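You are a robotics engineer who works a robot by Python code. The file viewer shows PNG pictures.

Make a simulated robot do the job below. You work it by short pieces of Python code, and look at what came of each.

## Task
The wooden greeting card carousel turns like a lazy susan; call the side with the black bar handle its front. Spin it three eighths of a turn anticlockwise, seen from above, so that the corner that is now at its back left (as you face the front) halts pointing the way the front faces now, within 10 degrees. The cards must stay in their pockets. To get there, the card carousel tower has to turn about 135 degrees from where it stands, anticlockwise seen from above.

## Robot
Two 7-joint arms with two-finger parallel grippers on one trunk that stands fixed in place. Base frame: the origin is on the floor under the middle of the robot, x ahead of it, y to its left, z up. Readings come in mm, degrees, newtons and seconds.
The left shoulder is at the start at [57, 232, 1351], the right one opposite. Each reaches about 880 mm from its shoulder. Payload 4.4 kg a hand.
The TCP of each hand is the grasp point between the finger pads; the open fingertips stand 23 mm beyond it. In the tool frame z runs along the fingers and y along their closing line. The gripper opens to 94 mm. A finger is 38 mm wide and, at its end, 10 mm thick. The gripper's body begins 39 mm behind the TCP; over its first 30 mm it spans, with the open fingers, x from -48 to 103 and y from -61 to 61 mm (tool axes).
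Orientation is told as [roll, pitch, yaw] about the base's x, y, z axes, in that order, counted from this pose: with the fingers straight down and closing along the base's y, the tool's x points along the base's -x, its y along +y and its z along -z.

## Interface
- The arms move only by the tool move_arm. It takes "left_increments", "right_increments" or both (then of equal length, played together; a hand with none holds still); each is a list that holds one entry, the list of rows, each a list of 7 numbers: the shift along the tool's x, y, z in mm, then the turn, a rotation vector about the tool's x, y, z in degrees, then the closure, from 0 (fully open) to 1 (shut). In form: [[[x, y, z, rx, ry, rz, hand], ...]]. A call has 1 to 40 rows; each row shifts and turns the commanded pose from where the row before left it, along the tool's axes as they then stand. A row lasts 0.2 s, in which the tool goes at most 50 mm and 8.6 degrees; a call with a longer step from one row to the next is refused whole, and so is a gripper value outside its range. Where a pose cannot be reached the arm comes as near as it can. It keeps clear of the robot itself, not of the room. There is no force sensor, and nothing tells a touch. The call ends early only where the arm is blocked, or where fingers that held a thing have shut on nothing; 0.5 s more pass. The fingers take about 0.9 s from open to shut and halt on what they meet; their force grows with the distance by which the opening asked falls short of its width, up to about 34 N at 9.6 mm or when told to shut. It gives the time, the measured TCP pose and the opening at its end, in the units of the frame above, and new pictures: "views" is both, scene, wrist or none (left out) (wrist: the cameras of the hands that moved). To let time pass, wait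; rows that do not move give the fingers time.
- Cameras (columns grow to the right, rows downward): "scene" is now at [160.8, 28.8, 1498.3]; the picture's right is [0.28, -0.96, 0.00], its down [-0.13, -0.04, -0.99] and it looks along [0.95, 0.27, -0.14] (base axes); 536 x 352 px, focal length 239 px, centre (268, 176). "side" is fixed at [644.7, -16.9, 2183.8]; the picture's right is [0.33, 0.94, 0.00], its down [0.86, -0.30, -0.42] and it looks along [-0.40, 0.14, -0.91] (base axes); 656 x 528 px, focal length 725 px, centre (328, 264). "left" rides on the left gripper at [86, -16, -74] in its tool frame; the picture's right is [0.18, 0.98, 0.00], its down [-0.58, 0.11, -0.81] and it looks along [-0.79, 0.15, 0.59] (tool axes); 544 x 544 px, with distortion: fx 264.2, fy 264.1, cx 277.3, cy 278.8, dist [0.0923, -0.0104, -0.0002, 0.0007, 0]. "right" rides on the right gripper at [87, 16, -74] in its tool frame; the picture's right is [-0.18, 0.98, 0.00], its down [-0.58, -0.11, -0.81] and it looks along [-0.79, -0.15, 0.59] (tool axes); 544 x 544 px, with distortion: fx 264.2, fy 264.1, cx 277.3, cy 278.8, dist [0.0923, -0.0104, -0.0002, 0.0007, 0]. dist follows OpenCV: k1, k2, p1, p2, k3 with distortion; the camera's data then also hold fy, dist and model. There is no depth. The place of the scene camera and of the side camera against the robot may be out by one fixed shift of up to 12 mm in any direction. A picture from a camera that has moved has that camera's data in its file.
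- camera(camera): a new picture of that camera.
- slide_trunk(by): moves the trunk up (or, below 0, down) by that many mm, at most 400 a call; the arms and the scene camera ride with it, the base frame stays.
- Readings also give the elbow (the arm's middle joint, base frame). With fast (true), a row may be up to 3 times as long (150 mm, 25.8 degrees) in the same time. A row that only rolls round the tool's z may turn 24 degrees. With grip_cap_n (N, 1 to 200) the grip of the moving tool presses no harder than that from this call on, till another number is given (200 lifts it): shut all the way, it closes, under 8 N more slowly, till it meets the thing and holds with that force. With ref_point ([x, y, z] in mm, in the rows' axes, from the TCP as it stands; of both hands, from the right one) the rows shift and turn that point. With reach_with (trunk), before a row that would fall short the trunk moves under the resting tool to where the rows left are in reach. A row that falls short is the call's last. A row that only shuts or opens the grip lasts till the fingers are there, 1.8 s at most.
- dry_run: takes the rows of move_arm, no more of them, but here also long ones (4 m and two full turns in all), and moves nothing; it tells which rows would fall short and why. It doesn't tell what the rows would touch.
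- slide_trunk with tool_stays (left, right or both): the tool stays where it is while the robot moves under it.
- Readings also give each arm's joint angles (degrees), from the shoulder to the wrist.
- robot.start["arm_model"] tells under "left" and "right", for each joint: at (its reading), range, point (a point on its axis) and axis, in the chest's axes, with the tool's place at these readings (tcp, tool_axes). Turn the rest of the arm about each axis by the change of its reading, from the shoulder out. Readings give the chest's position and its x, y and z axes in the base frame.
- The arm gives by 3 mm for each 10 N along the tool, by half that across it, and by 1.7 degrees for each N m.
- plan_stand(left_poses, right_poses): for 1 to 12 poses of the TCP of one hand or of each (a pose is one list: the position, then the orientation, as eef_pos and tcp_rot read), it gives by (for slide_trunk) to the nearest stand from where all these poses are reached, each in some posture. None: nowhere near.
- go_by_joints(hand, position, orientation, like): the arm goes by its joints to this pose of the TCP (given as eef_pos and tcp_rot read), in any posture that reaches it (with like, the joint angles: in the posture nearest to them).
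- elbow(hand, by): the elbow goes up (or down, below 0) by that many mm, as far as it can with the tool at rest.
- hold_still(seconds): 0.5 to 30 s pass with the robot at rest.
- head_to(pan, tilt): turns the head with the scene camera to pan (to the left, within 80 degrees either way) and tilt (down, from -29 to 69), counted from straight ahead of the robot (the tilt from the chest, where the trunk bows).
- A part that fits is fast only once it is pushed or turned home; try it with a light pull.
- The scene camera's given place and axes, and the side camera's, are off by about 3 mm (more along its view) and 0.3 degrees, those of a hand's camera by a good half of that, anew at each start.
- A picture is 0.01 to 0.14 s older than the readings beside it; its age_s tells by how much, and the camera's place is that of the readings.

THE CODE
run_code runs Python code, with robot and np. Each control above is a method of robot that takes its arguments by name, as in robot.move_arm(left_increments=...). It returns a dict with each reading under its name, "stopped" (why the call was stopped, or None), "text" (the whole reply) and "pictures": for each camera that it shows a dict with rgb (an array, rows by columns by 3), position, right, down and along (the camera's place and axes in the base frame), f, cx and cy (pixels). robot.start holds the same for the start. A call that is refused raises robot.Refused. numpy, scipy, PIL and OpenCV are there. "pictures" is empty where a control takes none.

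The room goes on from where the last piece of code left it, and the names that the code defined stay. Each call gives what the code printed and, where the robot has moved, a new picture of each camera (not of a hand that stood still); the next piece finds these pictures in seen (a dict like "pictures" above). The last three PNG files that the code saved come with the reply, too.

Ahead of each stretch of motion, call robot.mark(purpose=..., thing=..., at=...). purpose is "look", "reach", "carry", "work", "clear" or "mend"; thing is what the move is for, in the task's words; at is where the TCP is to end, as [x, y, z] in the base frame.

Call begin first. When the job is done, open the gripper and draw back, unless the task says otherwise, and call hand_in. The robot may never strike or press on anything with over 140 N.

Request:
begin()

```text
The code runs in /workdir/runs/start0.
clock: 0.0
left_eef_pos: [255.4, 191.2, 1662.6]
left_tcp_rot: [-0.2, 0.0, 0.1]
left_grip_width: 94.2
left_joint angles: [169.6, 74.9, -106.0, 99.5, -22.9, 115.2, -116.4]
left_elbow: [108.9, 453.7, 1653.5]
right_eef_pos: [451.9, -82.2, 1553.9]
right_tcp_rot: [0.0, 0.0, 0.0]
right_grip_width: 93.8
right_joint angles: [118.2, 52.5, -61.0, 89.7, -54.2, 115.2, -104.4]
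right_elbow: [351.5, -371.8, 1552.9]
trunk travel left (down, up): [-319.0, 70.0]
chest position: [33.7, 0.7, 1310.1]
chest axes: [[0.9999, 0.0, -0.0113], [0.0, 1.0, 0.0], [0.0113, 0.0, 0.9999]]
head pan, tilt: [16.0, 7.9]
at 0 s; pictures: scene, right, left, side
```

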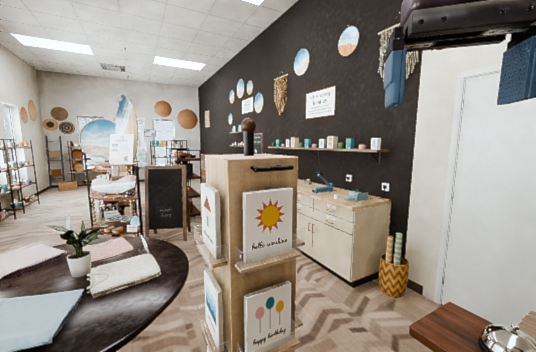

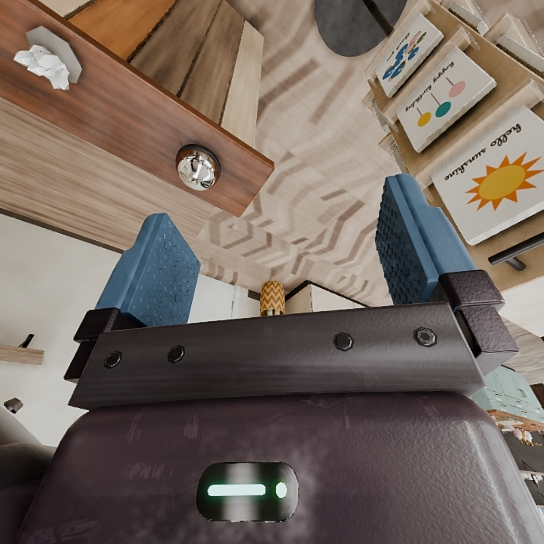

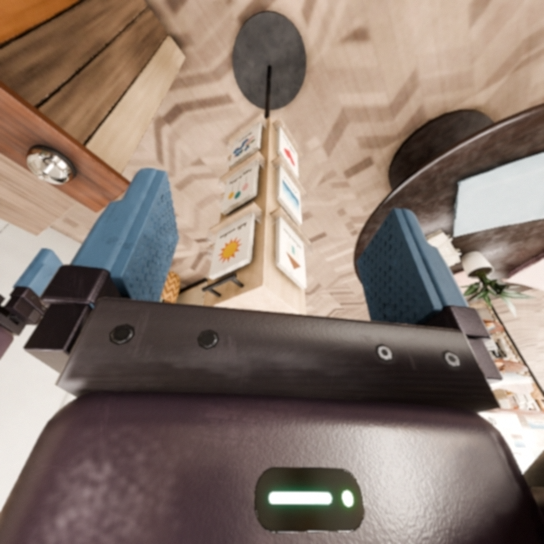

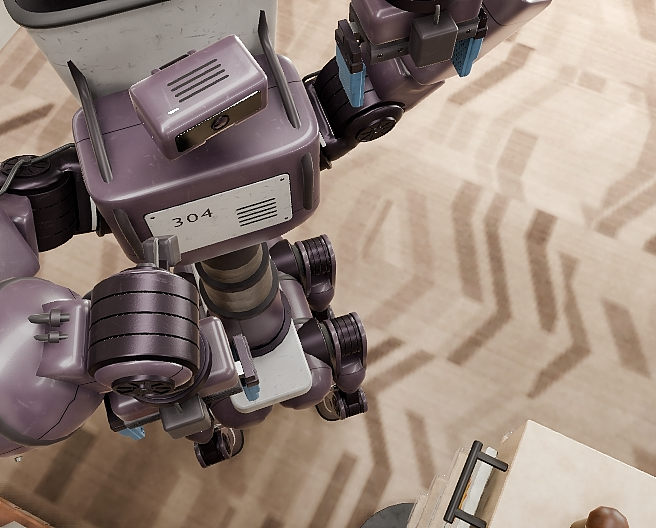

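```python
from PIL import Image
import cv2, json
S=robot.start
print(S.keys())
P=S['pictures']
for k,v in P.items():
    print(k,{a:(b if a!='rgb' else b.shape) for a,b in v.items()})
print(S['arm_model'])
print(S['text'])
def crop(pic,box,s,name):
    im=Image.fromarray(pic['rgb']).crop(box)
    im=im.resize((im.width*s,im.height*s),Image.BICUBIC); im.save(name)
crop(P['scene'],(170,100,330,352),5,'a.png')
crop(P['side'],(400,400,656,528),5,'b.png')
crop(P['left'],(180,0,340,330),4,'c.png')
```

```text
dict_keys(['stopped', 'text', 'clock', 'left_eef_pos', 'left_tcp_rot', 'left_grip_width', 'left_joint angles', 'left_elbow', 'right_eef_pos', 'right_tcp_rot', 'right_grip_width', 'right_joint angles', 'right_elbow', 'trunk travel left (down, up)', 'chest position', 'chest axes', 'head pan, tilt', 'pictures', 'arm_model'])
scene {'position': array([ 160.8,   28.8, 1498.3]), 'right': array([ 0.2751, -0.9614,  0.    ]), 'down': array([-0.1325, -0.0379, -0.9905]), 'along': array([ 0.9522,  0.2725, -0.1378]), 'f': 239.3, 'cx': 268.0, 'cy': 176.0, 'age_s': 0.047, 'rgb': (352, 536, 3)}
right {'position': array([ 366.1,  -65.8, 1629.5]), 'right': array([0.1845, 0.9829, 0.0019]), 'down': array([ 0.582 , -0.1108,  0.8056]), 'along': array([ 0.7919, -0.1475, -0.5925]), 'f': 264.2, 'cx': 277.3, 'cy': 278.8, 'fy': 264.1, 'dist': array([ 0.0923, -0.0104, -0.0002,  0.0007,  0.    ]), 'model': 'radial', 'age_s': 0.026, 'rgb': (544, 544, 3)}
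left {'position': array([ 168.5,  173.9, 1736.5]), 'right': array([-0.1838,  0.983 , -0.0036]), 'down': array([0.58  , 0.1113, 0.807 ]), 'along': array([ 0.7937,  0.1461, -0.5906]), 'f': 264.2, 'cx': 277.3, 'cy': 278.8, 'fy': 264.1, 'dist': array([ 0.0923, -0.0104, -0.0002,  0.0007,  0.    ]), 'model': 'radial', 'age_s': 0.029, 'rgb': (544, 544, 3)}
side {'position': array([ 644.7,  -16.9, 2183.8]), 'right': array([0.3277, 0.9448, 0.    ]), 'down': array([ 0.8577, -0.2975, -0.4192]), 'along': array([-0.3961,  0.1374, -0.9079]), 'f': 725.3, 'cx': 328.0, 'cy': 264.0, 'age_s': 0.1, 'rgb': (528, 656, 3)}
{'left': {'at': [169.6, 74.95, -106.0, 99.52, -22.91, 115.16, -116.35], 'range': [[-66.0, 170.0], [-23.0, 147.0], [-147.0, 147.0], [2.0, 144.0], [-164.0, 164.0], [-115.0, 115.0], [-172.0, 172.0]], 'point': [[20.0, 170.8, 0.0], [23.9, 232.0, 41.4], [34.8, 305.3, 125.8], [73.3, 453.9, 340.6], [122.3, 381.0, 414.9], [215.4, 190.7, 516.6], [216.1, 190.6, 461.6]], 'axis': [[0.0, -0.9553, -0.2955], [-0.9836, -0.0534, 0.1725], [-0.0963, -0.653, -0.7512], [0.9033, 0.2596, -0.3415], [-0.3963, 0.8097, -0.4328], [0.896, 0.444, 0.0102], [-0.0129, 0.0031, 0.9999]], 'slides': [False, False, False, False, False, False, False], 'tcp': [217.5, 190.2, 354.6], 'tool_axes': [[-0.9999, -0.0001, -0.0129], [0.0, 1.0, -0.0031], [0.0129, -0.0031, -0.9999]]}, 'right': {'at': [118.21, 52.49, -61.03, 89.66, -54.22, 115.16, -104.41], 'range': [[-66.0, 170.0], [-23.0, 147.0], [-147.0, 147.0], [2.0, 144.0], [-164.0, 164.0], [-115.0, 115.0], [-172.0, 172.0]], 'point': [[20.0, -170.8, 0.0], [39.3, -235.3, 30.7], [120.0, -284.5, 91.3], [315.4, -371.4, 246.1], [362.6, -288.6, 310.5], [414.5, -82.6, 411.1], [415.1, -82.6, 356.1]], 'axis': [[0.0, -0.9553, 0.2955], [0.4727, -0.2604, -0.8419], [0.7192, -0.438, 0.5393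], [-0.6602, -0.1889, 0.727], [0.2208, 0.8763, 0.4282], [-0.9684, 0.2491, -0.0104], [0.0109, 0.0006, -0.9999]], 'slides': [False, False, False, False, False, False, False], 'tcp': [416.2, -82.5, 249.1], 'tool_axes': [[-0.9999, 0.0002, -0.0109], [0.0002, 1.0, 0.0006], [0.0109, 0.0006, -0.9999]]}}
clock: 0.0
left_eef_pos: [255.4, 191.2, 1662.6]
left_tcp_rot: [-0.2, 0.0, 0.1]
left_grip_width: 94.2
left_joint angles: [169.6, 74.9, -106.0, 99.5, -22.9, 115.2, -116.4]
left_elbow: [108.9, 453.7, 1653.5]
right_eef_pos: [451.9, -82.2, 1553.9]
right_tcp_rot: [0.0, 0.0, 0.0]
right_grip_width: 93.8
right_joint angles: [118.2, 52.5, -61.0, 89.7, -54.2, 115.2, -104.4]
right_elbow: [351.5, -371.8, 1552.9]
trunk travel left (down, up): [-319.0, 70.0]
chest position: [33.7, 0.7, 1310.1]
chest axes: [[0.9999, 0.0, -0.0113], [0.0, 1.0, 0.0], [0.0113, 0.0, 0.9999]]
head pan, tilt: [16.0, 7.9]
at 0 s; pictures: a.png, b.png, c.png
```

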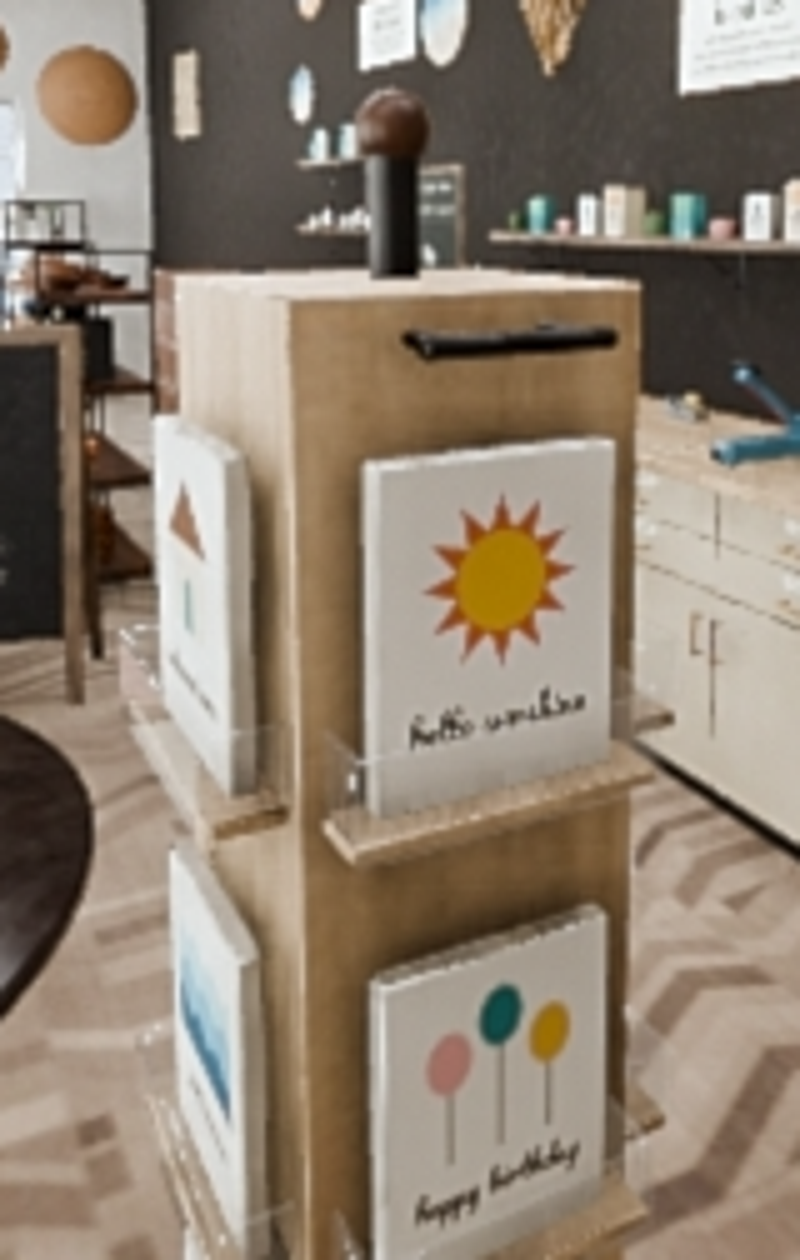

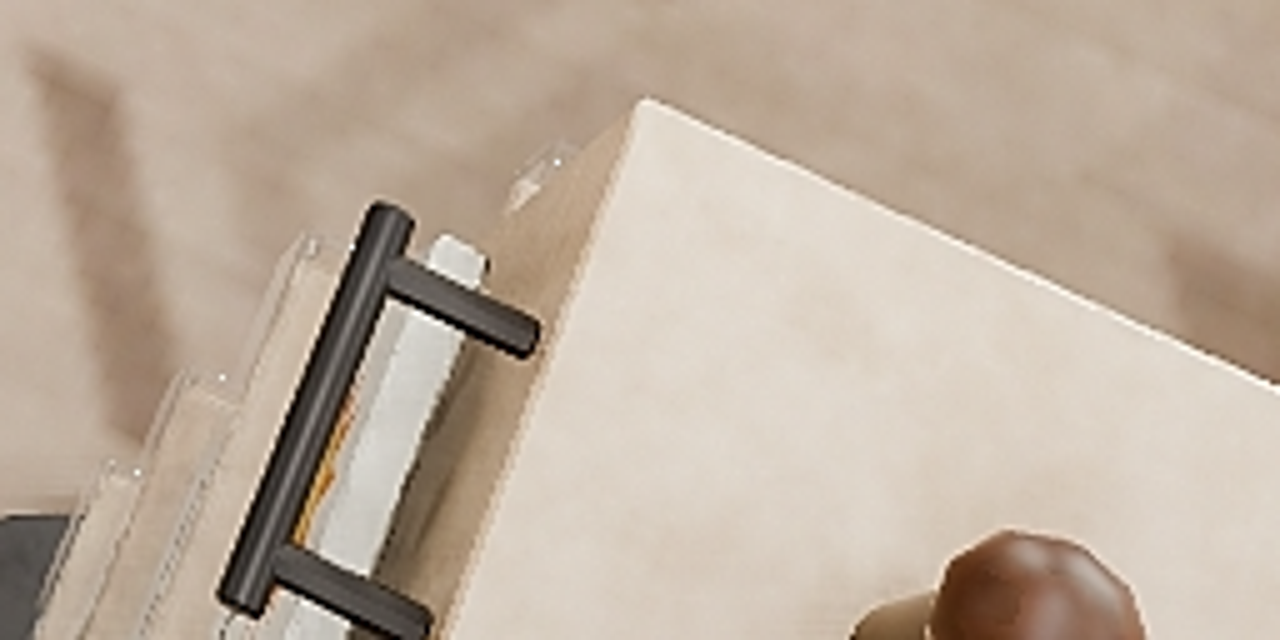

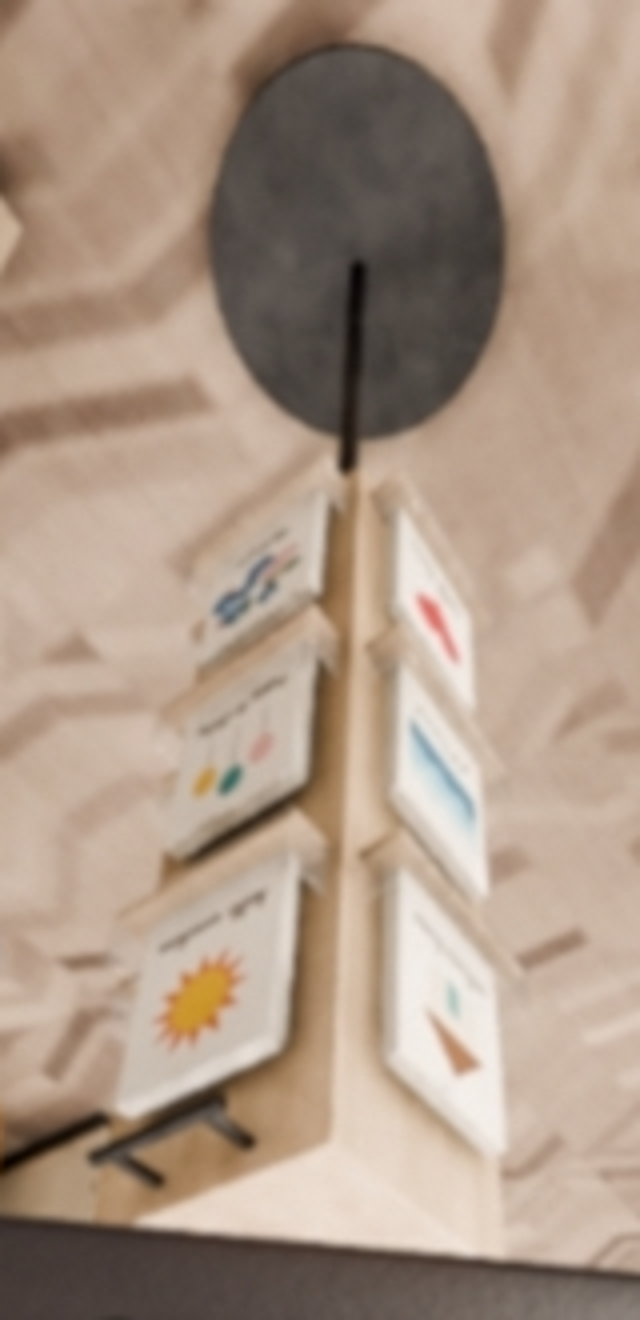

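```python
def ray(pic,u,v):
    fx=pic['f']; fy=pic.get('fy',fx)
    if 'dist' in pic:
        K=np.array([[fx,0,pic['cx']],[0,fy,pic['cy']],[0,0,1.]])
        x,y=cv2.undistortPoints(np.array([[[u,v]]],float),K,np.array(pic['dist'],float))[0,0]
    else:
        x,y=(u-pic['cx'])/fx,(v-pic['cy'])/fy
    d=x*np.array(pic['right'])+y*np.array(pic['down'])+np.array(pic['along'])
    return np.array(pic['position'],float),d/np.linalg.norm(d)
def proj(pic,p):
    q=np.array(p,float)-pic['position']
    c=np.array([q@pic['right'],q@pic['down'],q@pic['along']])
    fx=pic['f']; fy=pic.get('fy',fx)
    x,y=c[0]/c[2],c[1]/c[2]
    if 'dist' in pic:
        k1,k2,p1,p2,k3=pic['dist']; r2=x*x+y*y
        s=1+k1*r2+k2*r2*r2
        x,y=x*s+2*p1*x*y+p2*(r2+2*x*x), y*s+p1*(r2+2*y*y)+2*p2*x*y
    return np.array([fx*x+pic['cx'],fy*y+pic['cy']])
def tri(obs):
    A=np.zeros((3,3));b=np.zeros(3)
    for pic,u,v in obs:
        o,d=ray(pic,u,v); M=np.eye(3)-np.outer(d,d); A+=M;b+=M@o
    p=np.linalg.solve(A,b)
    return p,[np.round(proj(pic,p)-[u,v],1) for pic,u,v in obs]
def onz(pic,u,v,z):
    o,d=ray(pic,u,v); return o+d*(z-o[2])/d[2]
np.set_printoptions(precision=1,suppress=True)
sc,sd,lf,rt=P['scene'],P['side'],P['left'],P['right']
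print('corner',tri([(sc,227.6,159.4),(sd,529,419.6),(lf,262.75,285.25)]))
print('barL',tri([(sc,255,169.2),(sd,478.4,442),(lf,235.5,275)]))
print('barR',tri([(sc,293,167.4),(sd,448.4,520.6),(lf,203,290),(rt,490,260)]))
print('knob',tri([(sc,248.6,124.6),(sd,607,527)]))
print('foot',onz(lf,180+359/4,263/4,15))
crop(rt,(344,0,544,330),4,'a.png')
```

```text
corner (array([ 557.5,  220.4, 1467.6]), [array([-1. ,  0.4]), array([-3.2,  1. ]), array([0.7, 1.2])])
barL (array([ 559. ,  169.2, 1450.7]), [array([-1.3,  0.6]), array([-2.6,  0.5]), array([0. , 1.2])])
barR (array([ 618.6,  110.2, 1449.1]), [array([-0.5,  0.9]), array([-3.9,  2.1]), array([0.2, 0.1]), array([4.8, 1.1])])
knob (array([ 670.1,  220.8, 1538.6]), [array([-0.6, -0.2]), array([-1.3,  1.1])])
foot [671.8 221.7  15. ]
at 0 s; pictures: a.png
```

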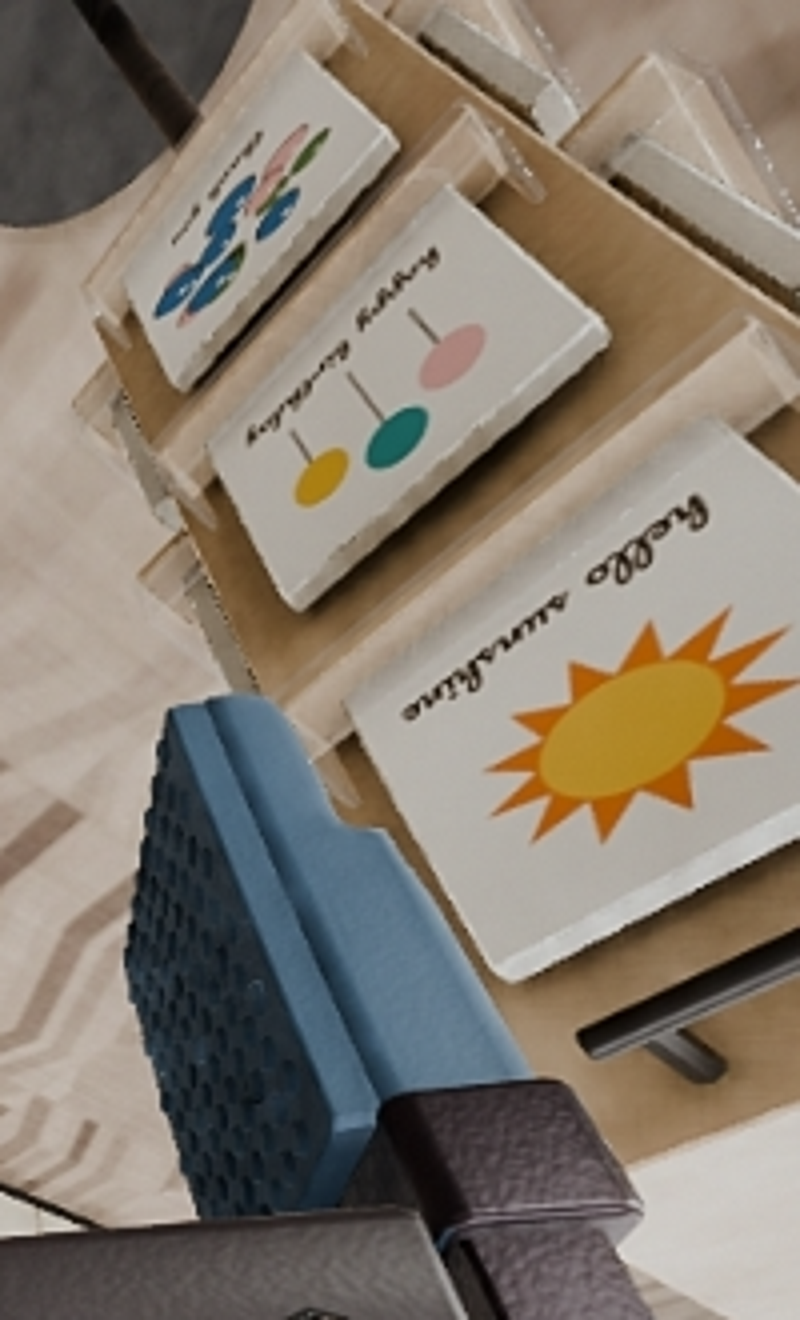

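```python
from PIL import ImageDraw
from scipy.spatial.transform import Rotation as Rot
def e(a): a=np.radians(a); return np.array([np.cos(a),np.sin(a),0.])
def model_lines(C,h,zt,th):
    c=np.array([C[0],C[1],0.]); L=[]
    cs=[c+h*np.sqrt(2)*e(th+45+90*i) for i in range(4)]
    for i in range(4):
        L.append((cs[i]+[0,0,zt],cs[(i+1)%4]+[0,0,zt]))
        L.append((cs[i]+[0,0,zt],cs[i]+[0,0,zt-600]))
    b=c+(h+35)*e(th)+[0,0,zt-17]
    L.append((b+43*e(th+90),b-43*e(th+90)))
    L.append((c+[0,0,zt],c+[0,0,zt+72]))
    return L
def overlay(pic,box,s,name,L):
    im=Image.fromarray(pic['rgb']).crop(box); im=im.resize((im.width*s,im.height*s),Image.BICUBIC)
    d=ImageDraw.Draw(im)
    for a,b in L:
        pts=[]
        for t in np.linspace(0,1,30):
            p=a+(b-a)*t
            q=p-pic['position']
            if q@pic['along']<0.45*np.linalg.norm(q): continue
            pts.append(tuple((proj(pic,p)-box[:2])*s))
        if len(pts)>1: d.line(pts,fill=(255,0,0),width=1)
    im.save(name)
C=np.array([671,221.]); L=model_lines(C,80,1467.5,225)
overlay(sc,(170,100,330,280),6,'a.png',L)
overlay(lf,(180,170,340,330),6,'b.png',L)
overlay(rt,(384,130,544,330),5,'c.png',L)
print('card top L',tri([(sc,170+378/5,100+460/5),(lf,180+283/4,1040/4)]))
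print('card top R',tri([(sc,170+612/5,100+438/5),(lf,180+118/4,1110/4),(rt,344+500/4,965/4)]))
c3=np.array([671,221,0.])
for a in (225,270,300,315,330,345,360):
    p=c3+116*e(a)+[0,0,1458]
    print('handle',a,robot.plan_stand(left_poses=[[*map(float,p),0,0,a-270]])['text'])
poses=[[*map(float,c3+115*e(a)+[0,0,1460]),0,0,a-180] for a in (90,120,150,180,205,225)]
print(robot.plan_stand(left_poses=poses)['text'])
```

```text
card top L (array([ 565.1,  191.1, 1406.4]), [array([-1.9,  1. ]), array([-1.8,  1. ])])
card top R (array([ 637.4,  113.3, 1405.1]), [array([-0. ,  1.1]), array([-0.9,  0.2]), array([2.3, 0.8])])
handle 225 by: 0.0
handle 270 by: 0.0
handle 300 by: None
handle 315 by: None
handle 330 by: None
handle 345 by: None
handle 360 by: None
by: 0.0
at 0 s; pictures: scene, side, a.png, b.png, c.png
```

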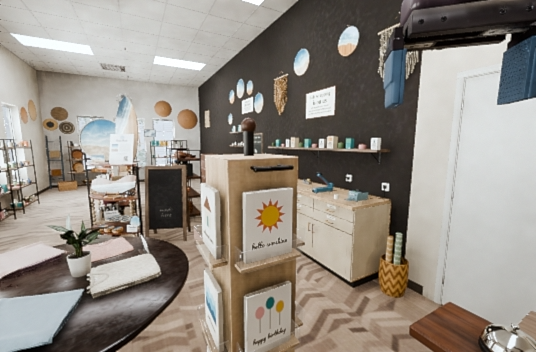

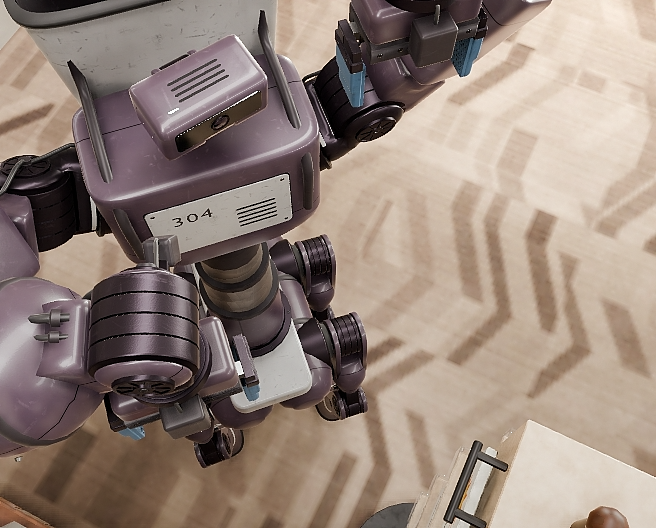

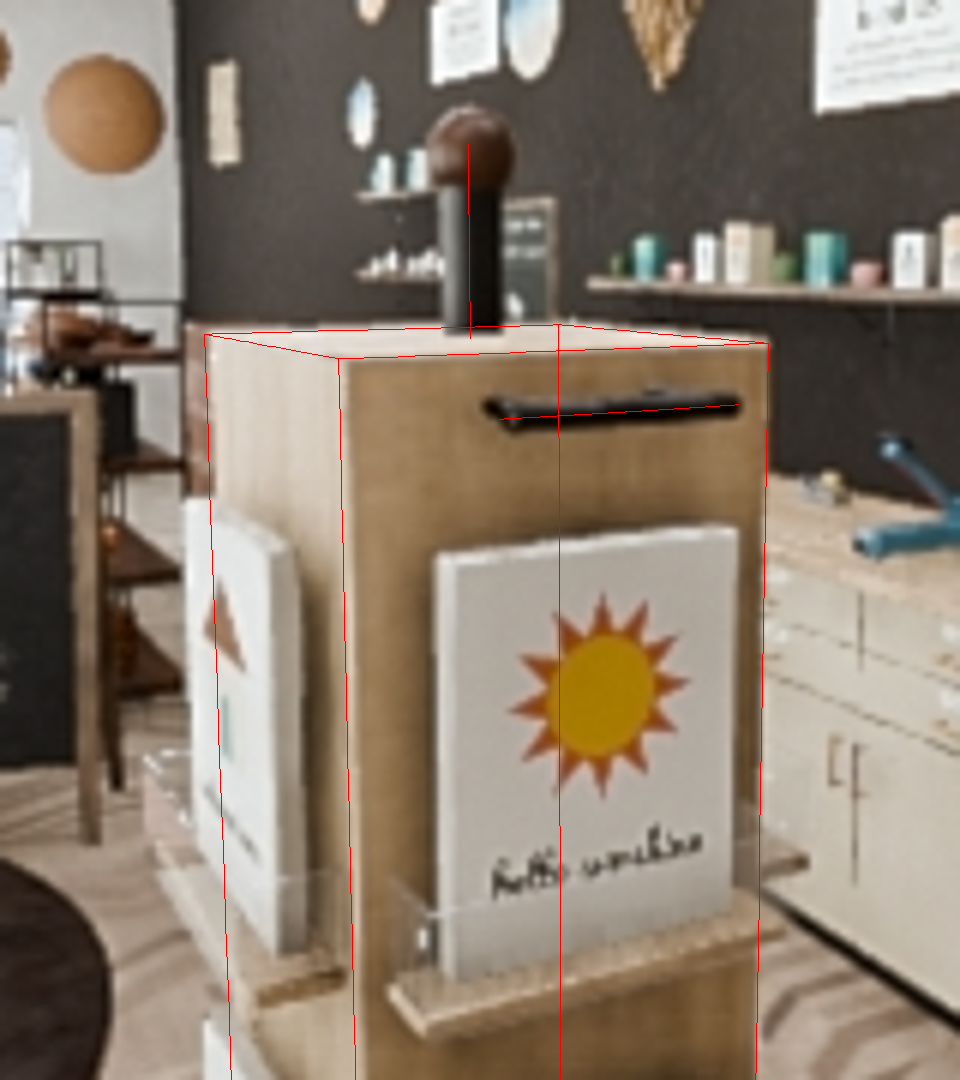

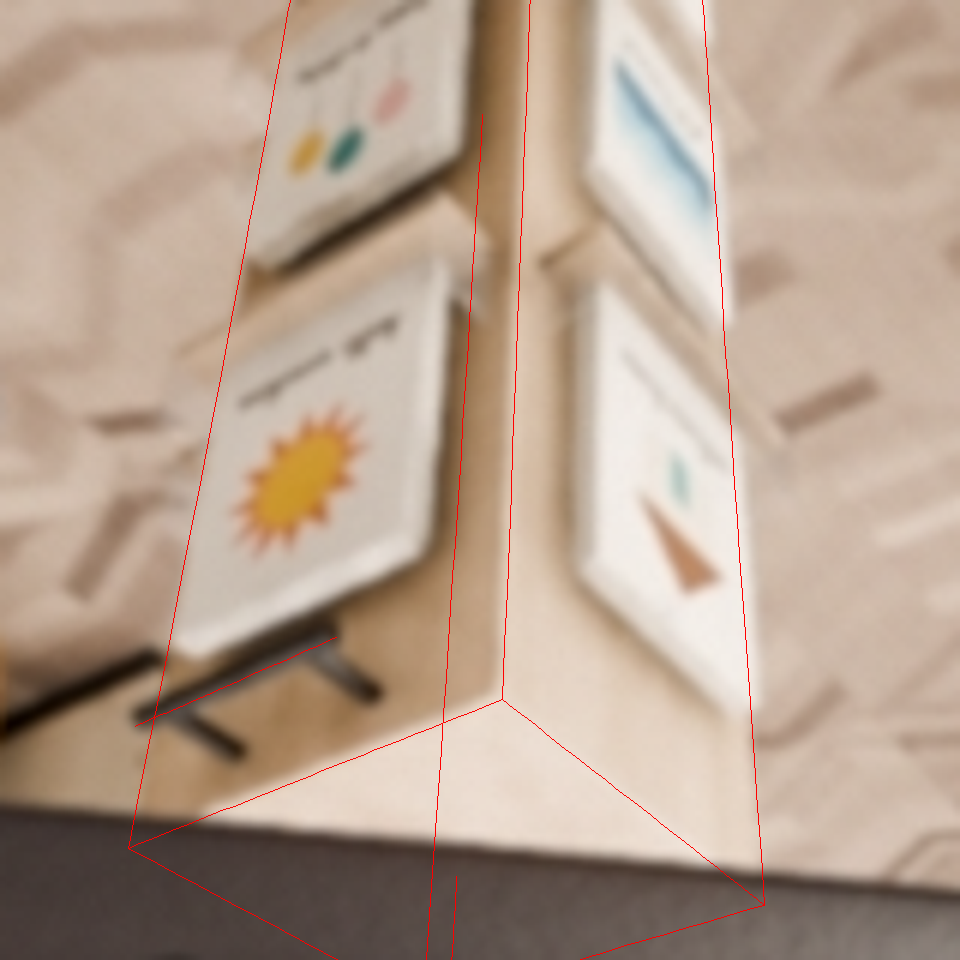

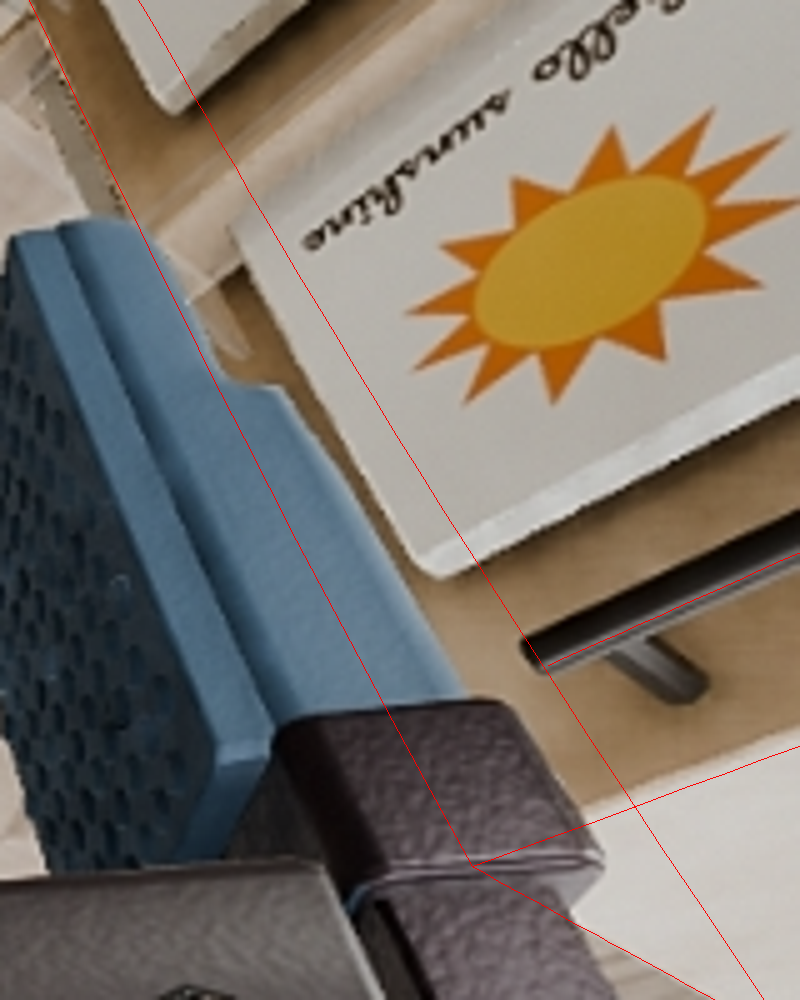

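```python
R0=np.diag([-1.,1,-1])
def Rof(rpy): return Rot.from_euler('xyz',rpy,degrees=True).as_matrix()@R0
def rows_from(p0,Ra,poses):
    rows=[];p=np.array(p0,float);R=Ra
    for q,Rq,g in poses:
        rows.append([*map(float,R.T@(q-p)),*map(float,Rot.from_matrix(R.T@Rq).as_rotvec(degrees=True)),float(g)])
        p,R=np.array(q,float),Rq
    return rows
def prof(n,a=0.25):
    t=(np.arange(n)+.5)/n
    v=np.minimum(1,np.minimum(t/a,(1-t)/a)); v=np.sin(v*np.pi/2)
    return np.cumsum(v)/v.sum()
p0=np.array(S['left_eef_pos']); Rs=Rof(S['left_tcp_rot'])
G=1-40/94.
pre=c3+138*e(90)+[0,0,1512]
def bez(ps,t):
    ps=[np.array(p,float) for p in ps]
    while len(ps)>1: ps=[a+(b-a)*t for a,b in zip(ps[:-1],ps[1:])]
    return ps[0]
ctrl=np.array([560,340,1620.])
app=[(bez([p0,ctrl,pre],s),Rof([0,0,-90*s]),G*min(1,s*1.5)) for s in prof(18)]
rows=rows_from(p0,Rs,app)
print(np.max([np.linalg.norm(r[:3]) for r in rows]),np.max([np.linalg.norm(r[3:6]) for r in rows]))
print(robot.dry_run(left_increments=[rows])['text'])
arc=[(c3+115*e(a)+[0,0,1460],Rof([0,0,a-180]),G) for a in np.linspace(90,230,19)]
print(robot.dry_run(left_increments=[rows_from(p0,Rs,app+arc+[(c3+170*e(227)+[0,0,1560],Rof([0,0,47]),0)])])['text'])
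```

```text
40.54274025246429 6.098068948412165
left hand would fall short: row 8, 9, 10, 11, 12, 13, 14, 15, 16, 17 (row 8: joint 6, 7 at its end (1 is at the shoulder); short by 36.0 mm and 6.0 degrees; another posture of the arm reaches the last pose; with reach_with the robot looks for a place from which the rows are in reach)
left hand would fall short: row 8, 9, 10, 11, 12, 13, 14, 15, 16, 17, 18, 19, 20, 21, 22, 23, 24, 25 (row 8: joint 6, 7 at its end (1 is at the shoulder); short by 36.0 mm and 6.0 degrees; another posture of the arm reaches the last pose; with reach_with the robot looks for a place from which the rows are in reach)
at 0 s; pictures: scene, side
```

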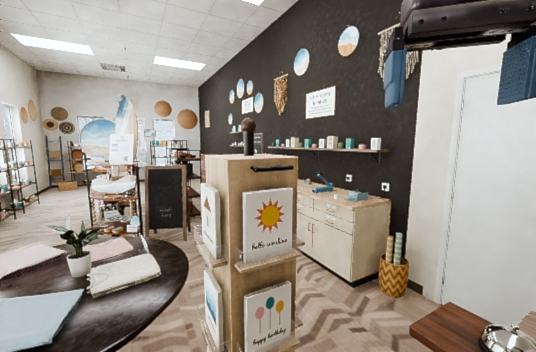

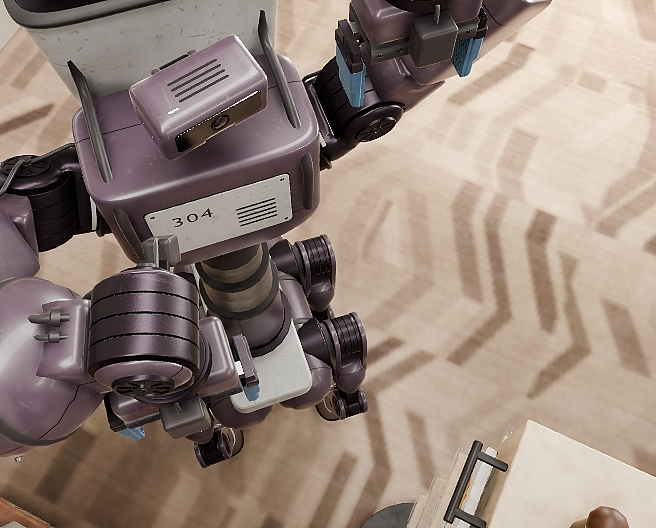

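```python
from scipy.spatial.transform import Slerp
Z=np.array([0,0,1.])
def Rfork(a,tau):
    t=np.radians(tau); z=-np.sin(t)*e(a)-np.cos(t)*Z; x=-np.cos(t)*e(a)+np.sin(t)*Z
    return np.column_stack([x,np.cross(z,x),z])
def slerp(Ra,Rb,s): return Slerp([0,1],Rot.from_matrix([Ra,Rb]))(min(1,max(0,s))).as_matrix()
AM=S['arm_model']['left']; CH=np.array(S['chest position']); CA=np.array(S['chest axes']).T
def fk(q):
    T=np.eye(4);pts=[]
    for i in range(7):
        p=np.array(AM['point'][i]);ax=np.array(AM['axis'][i]);ax/=np.linalg.norm(ax)
        pts.append(CH+CA@(T[:3,:3]@p+T[:3,3]))
        R=Rot.from_rotvec(ax*np.radians(q[i]-AM['at'][i])).as_matrix()
        M=np.eye(4);M[:3,:3]=R;M[:3,3]=p-R@p;T=T@M
    return CH+CA@(T[:3,:3]@AM['tcp']+T[:3,3]),CA@T[:3,:3]@np.array(AM['tool_axes']).T,pts
from scipy.optimize import least_squares
lo,hi=np.array(AM['range']).T
def ik(p,R,q0):
    q0=np.clip(q0,lo+1e-3,hi-1e-3)
    def f(q):
        a,B,_=fk(q); return np.r_[a-p,3*Rot.from_matrix(R.T@B).as_rotvec(degrees=True),0.05*(q-q0)]
    r=least_squares(f,q0,bounds=(lo,hi)); return r.x,np.linalg.norm(r.fun[:6])
for tau in (35,45):
    pre=c3+160*e(90)+[0,0,1490]
    ctrl=np.array([540,400,1630.])
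    app=[(bez([p0,ctrl,pre],s),slerp(Rs,Rfork(90,tau),s),G*min(1,s*1.5)) for s in prof(18)]
    arc=[(c3+126*e(a)+[0,0,1452],Rfork(a,tau),G) for a in np.linspace(90,230,19)]
    full=app+arc+[(c3+200*e(227)+[0,0,1560],Rfork(227,tau),0)]
    print(tau,robot.dry_run(left_increments=[rows_from(p0,Rs,full)])['text'])
    q=np.array(S['left_joint angles'])
    for i,(p,R,g) in enumerate(full):
        q,er=ik(p,R,q)
        if i%3==0 or i==len(full)-1: print(i,p,q,round(er,1),'elbow',fk(q)[2][3],'wrist',fk(q)[2][5])
```

```text
35 every row is in reach
0 [ 262.1  196.1 1661.8] [ 170.    75.1 -107.9   99.   -23.2  115.  -116.9] 0.4 elbow [ 109.9  455.8 1649.1] wrist [ 262.9  197.7 1823.6]
3 [ 343.2  252.6 1649.3] [ 165.1   76.8 -116.4   91.9  -28.2  114.9 -117.4] 0.0 elbow [ 131.5  467.7 1635.2] wrist [ 353.9  267.  1810.3]
6 [ 442.5  313.1 1624.6] [ 155.2   74.9 -122.6   78.3  -30.2  113.3 -115.6] 0.0 elbow [ 175.3  464.5 1623.7] wrist [ 461.3  347.6 1781.7]
9 [ 529.1  354.9 1591. ] [ 144.    69.9 -126.4   62.9  -26.4  110.9 -111.2] 0.0 elbow [ 230.4  447.8 1609.6] wrist [ 549.1  410.4 1741.8]
12 [ 603.   377.8 1548.5] [ 132.4   64.  -127.8   48.2  -19.2  108.4 -103. ] 0.0 elbow [ 289.1  428.4 1580.8] wrist [ 617.1  453.  1691.3]
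15 [ 658.7  382.3 1502.6] [ 123.    59.3 -127.8   38.5  -12.2  104.3  -92.2] 0.0 elbow [ 332.4  414.9 1545.4] wrist [ 662.1  472.1 1637.3]
18 [ 671.  347. 1452.] [ 122.9   61.  -128.4   50.8  -11.2   91.9  -87.1] 0.0 elbow [ 326.8  424.9 1543.4] wrist [ 671.   439.9 1584.7]
21 [ 621.1  336.7 1452. ] [ 139.    72.4 -138.1   78.3  -16.9   67.9  -62. ] 0.0 elbow [ 240.5  469.3 1583.6] wrist [ 584.3  422.  1584.8]
24 [ 579.4  307.5 1452. ] [ 154.    75.8 -147.    97.1  -30.4   50.4  -28.3] 0.0 elbow [ 182.5  477.9 1608.7] wrist [ 511.8  371.2 1584.8]
27 [ 552.6  264.1 1452. ] [ 160.7   73.2 -147.   108.8  -52.6   44.5   17.2] 0.0 elbow [ 163.5  460.6 1631.3] wrist [ 465.3  295.8 1584.8]
30 [ 545.2  213.7 1452. ] [ 163.4   60.8 -147.   111.7  -62.2   46.3   55.3] 0.0 elbow [ 170.6  390.  1673.7] wrist [ 452.5  208.1 1584.7]
33 [ 558.4  164.5 1452. ] [ 162.3   44.8 -147.   105.1  -56.9   53.1   79.1] 0.0 elbow [ 193.3  290.4 1697.4] wrist [ 475.4  122.6 1584.7]
36 [ 590.   124.5 1452. ] [ 156.9   31.3 -147.    90.2  -47.2   65.9   93.7] 0.0 elbow [ 235.3  207.4 1682.6] wrist [ 530.4   53.2 1584.7]
37 [ 534.6   74.7 1560. ] [ 165.    31.5 -141.5   83.2  -41.9   79.3   87.1] 0.0 elbow [ 183.2  199.8 1704.2] wrist [ 471.3    6.7 1692.7]
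45 left hand would fall short: row 38 (row 38: the arm would meet the other arm; short by 79.0 mm and 2.0 degrees; the last pose is in reach with the trunk moved by -50.0 mm; with reach_with the robot looks for a place from which the rows are in reach)
0 [ 262.1  196.1 1661.8] [ 170.    75.1 -107.9   99.   -23.1  115.  -116.9] 0.3 elbow [ 109.9  455.8 1649.1] wrist [ 263.1  197.9 1823.7]
3 [ 343.2  252.6 1649.3] [ 164.4   77.1 -116.    91.6  -26.8  114.9 -117.2] 0.0 elbow [ 133.6  469.4 1633.3] wrist [ 357.   270.8 1809.7]
6 [ 442.5  313.1 1624.6] [ 154.    75.4 -122.    77.4  -27.   113.6 -115.5] 0.0 elbow [ 178.5  467.3 1620. ] wrist [ 466.8  356.9 1778.6]
9 [ 529.1  354.9 1591. ] [ 142.2   70.5 -125.6   61.5  -21.3  111.8 -111.2] 0.0 elbow [ 234.9  452.  1603.2] wrist [ 554.9  424.9 1734.7]
12 [ 603.   377.8 1548.5] [ 130.    64.7 -126.6   46.5  -12.3  109.7 -102.7] 0.0 elbow [ 293.5  435.  1571.1] wrist [ 621.2  471.8 1679.2]
15 [ 658.7  382.3 1502.6] [ 120.6   60.6 -126.2   37.7   -4.1  104.8  -91.8] 0.0 elbow [ 334.  425. 1534.] wrist [ 663.1  493.4 1620.4]
18 [ 671.  347. 1452.] [ 120.4   62.7 -126.8   50.7   -3.    91.7  -88.5] 0.0 elbow [ 326.6  437.  1531.7] wrist [ 671.   461.5 1566.6]
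21 [ 621.1  336.7 1452. ] [ 137.6   76.  -136.8   80.6  -10.    63.1  -66.5] 0.0 elbow [ 231.8  487.8 1570.4] wrist [ 575.8  441.9 1566.6]
24 [ 579.4  307.5 1452. ] [ 154.5   80.6 -147.   101.   -28.6   41.3  -31.1] 0.0 elbow [ 169.3  500.  1592. ] wrist [ 496.1  386.  1566.6]
27 [ 552.6  264.1 1452. ] [ 161.6   77.7 -147.   113.9  -64.9   35.7   26.3] 0.1 elbow [ 152.1  482.7 1616. ] wrist [ 445.   303.2 1566.6]
30 [ 545.2  213.7 1452. ] [ 164.4   62.8 -147.   117.2  -80.1   41.6   70.4] 0.0 elbow [ 162.8  401.1 1670.6] wrist [ 430.9  206.9 1566.6]
33 [ 558.4  164.5 1452. ] [ 162.8   45.2 -145.4  109.8  -72.6   52.2   92.5] 0.0 elbow [ 189.9  292.5 1698.3] wrist [ 456.1  112.9 1566.6]
36 [ 590.   124.5 1452. ] [ 156.6   31.3 -144.1   93.5  -60.    67.6  102.9] 0.0 elbow [ 236.4  206.1 1681.9] wrist [ 516.5   36.6 1566.5]
37 [ 534.6   74.7 1560. ] [ 164.9   32.  -138.    87.   -53.7   79.5   93.9] 0.0 elbow [ 182.5  201.6 1704.6] wrist [ 456.6   -9.1 1674.5]
at 0 s; pictures: scene, side
```

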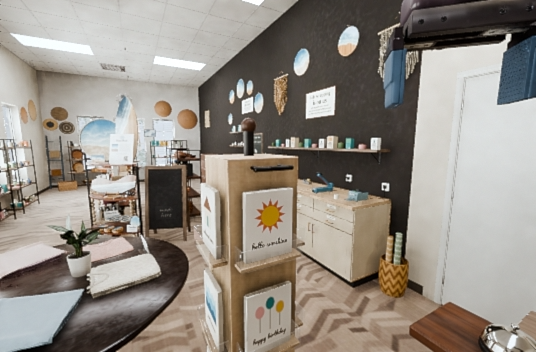

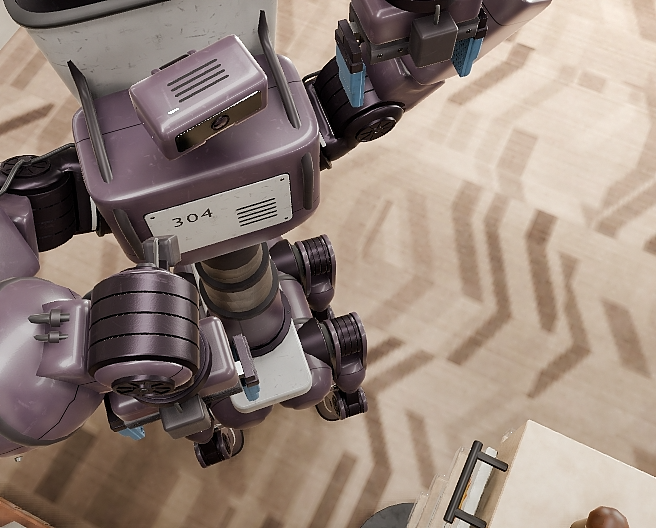

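```python
tau=30
eng=c3+124*e(90)+[0,0,1454]
pre=eng-60*Rfork(90,tau)[:,2]
ctrl=np.array([590,410,1630.])
app=[(bez([p0,ctrl,pre],s),slerp(Rs,Rfork(90,tau),s),G*min(1,s*1.5)) for s in prof(20,0.35)]
arc=[(c3+124*e(a)+[0,0,1454],Rfork(a,tau),G) for a in np.linspace(90,230,18)]
full=app+arc+[(c3+150*e(227)+[0,0,1520],Rfork(227,tau),0)]
d=robot.dry_run(left_increments=[rows_from(p0,Rs,full)])['text'];print(d,pre)
rows=rows_from(p0,Rs,app)
print(np.array([np.linalg.norm(r[:3]) for r in rows]),np.max([np.linalg.norm(r[3:6]) for r in rows]))
if d.startswith('every row'):
    robot.mark(purpose='reach',thing='back left corner of the card carousel',at=[float(x) for x in pre])
    r1=robot.move_arm(left_increments=[rows],views='both');print(r1['text'])
    overlay(r1['pictures']['left'],(0,0,544,400),2,'a.png',L)
```

```text
every row is in reach [ 671.  375. 1506.]
[ 6.  17.5 27.4 35.1 40.1 42.2 41.6 39.  36.2 33.5 30.9 28.5 26.3 24.2
 21.5 18.3 14.8 10.9  6.7  2.3] 6.275197166629408
clock: 4.5
left_eef_pos: [671.3, 372.0, 1506.2]
left_tcp_rot: [-0.1, 30.0, 89.8]
left_grip_width: 39.7
left_joint angles: [121.3, 56.7, -123.2, 34.5, -18.1, 105.0, -87.2]
left_elbow: [344.0, 401.4, 1541.9]
right_eef_pos: [451.6, -82.2, 1554.0]
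right_tcp_rot: [0.0, 0.0, 0.0]
right_grip_width: 93.8
right_joint angles: [118.1, 52.5, -61.0, 89.7, -54.2, 115.1, -104.4]
right_elbow: [350.0, -371.0, 1553.6]
left joints allow a turn about the tool's z of: [90.0, -260.0]
trunk travel left (down, up): [-319.0, 70.0]
chest position: [33.5, 0.7, 1310.6]
chest axes: [[0.9999, 0.0, -0.0108], [0.0, 1.0, 0.0], [0.0108, 0.0, 0.9999]]
head pan, tilt: [16.0, 7.9]
at 4 s; pictures: scene, left, side, a.png
```

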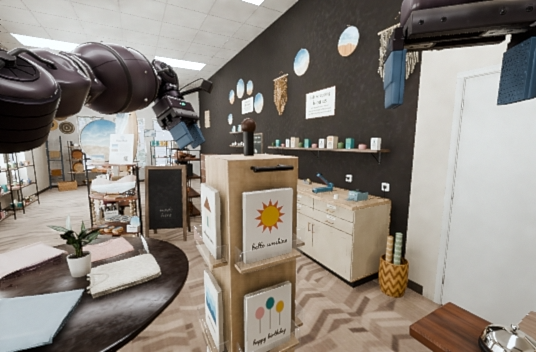

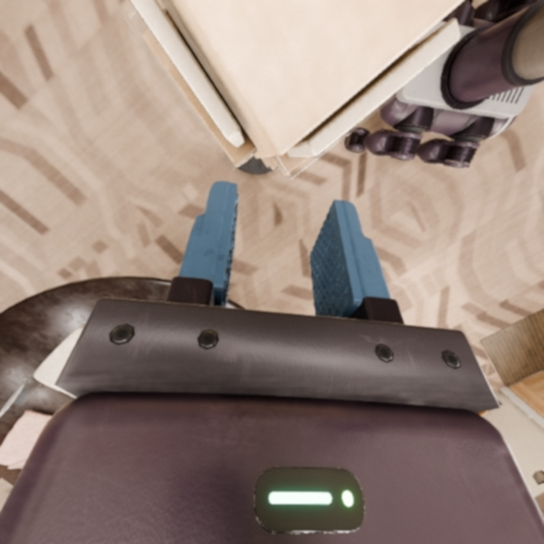

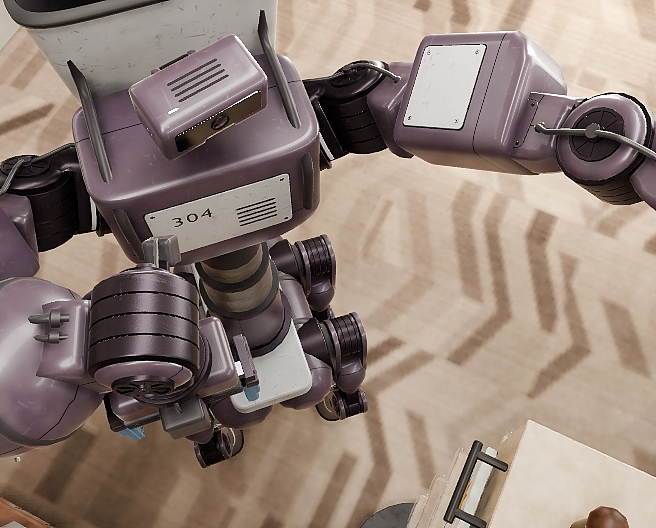

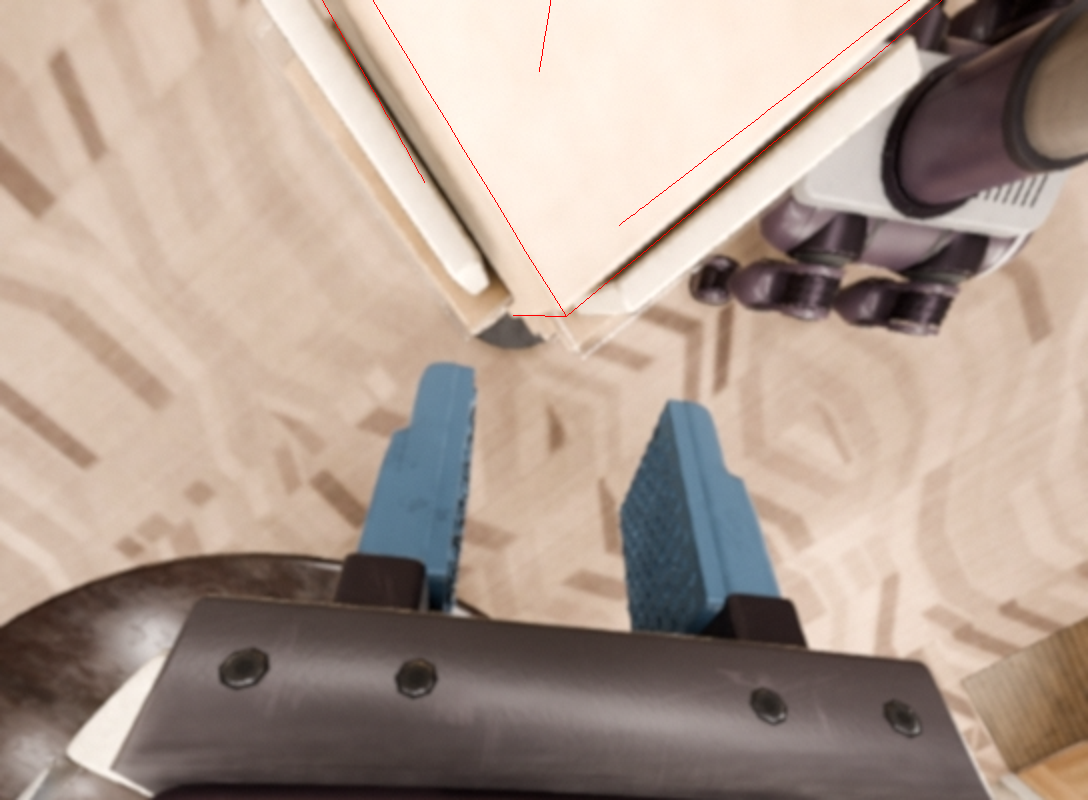

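```python
l1=r1['pictures']['left']; s1=r1['pictures']['scene']
def cropc(pic,box,s,name,lo_=0,hi_=255):
    a=np.clip((pic['rgb'].astype(float)-lo_)/(hi_-lo_)*255,0,255).astype(np.uint8)
    im=Image.fromarray(a).crop(box); im.resize((im.width*s,im.height*s),Image.BICUBIC).save(name)
cropc(l1,(150,0,490,240),4,'a.png',150,255)
cropc(s1,(140,70,310,200),7,'b.png')
cropc(l1,(170,130,410,330),5,'c.png')
print({a:b for a,b in l1.items() if a!='rgb'})
```

```text
{'position': array([ 687.2,  336.5, 1613.5]), 'right': array([-1. , -0.2,  0.1]), 'down': array([-0.1,  0.9,  0.4]), 'along': array([-0.1,  0.4, -0.9]), 'f': 264.2, 'cx': 277.3, 'cy': 278.8, 'fy': 264.1, 'dist': array([ 0.1, -0. , -0. ,  0. ,  0. ]), 'model': 'radial', 'age_s': 0.045}
at 4 s; pictures: a.png, b.png, c.png
```

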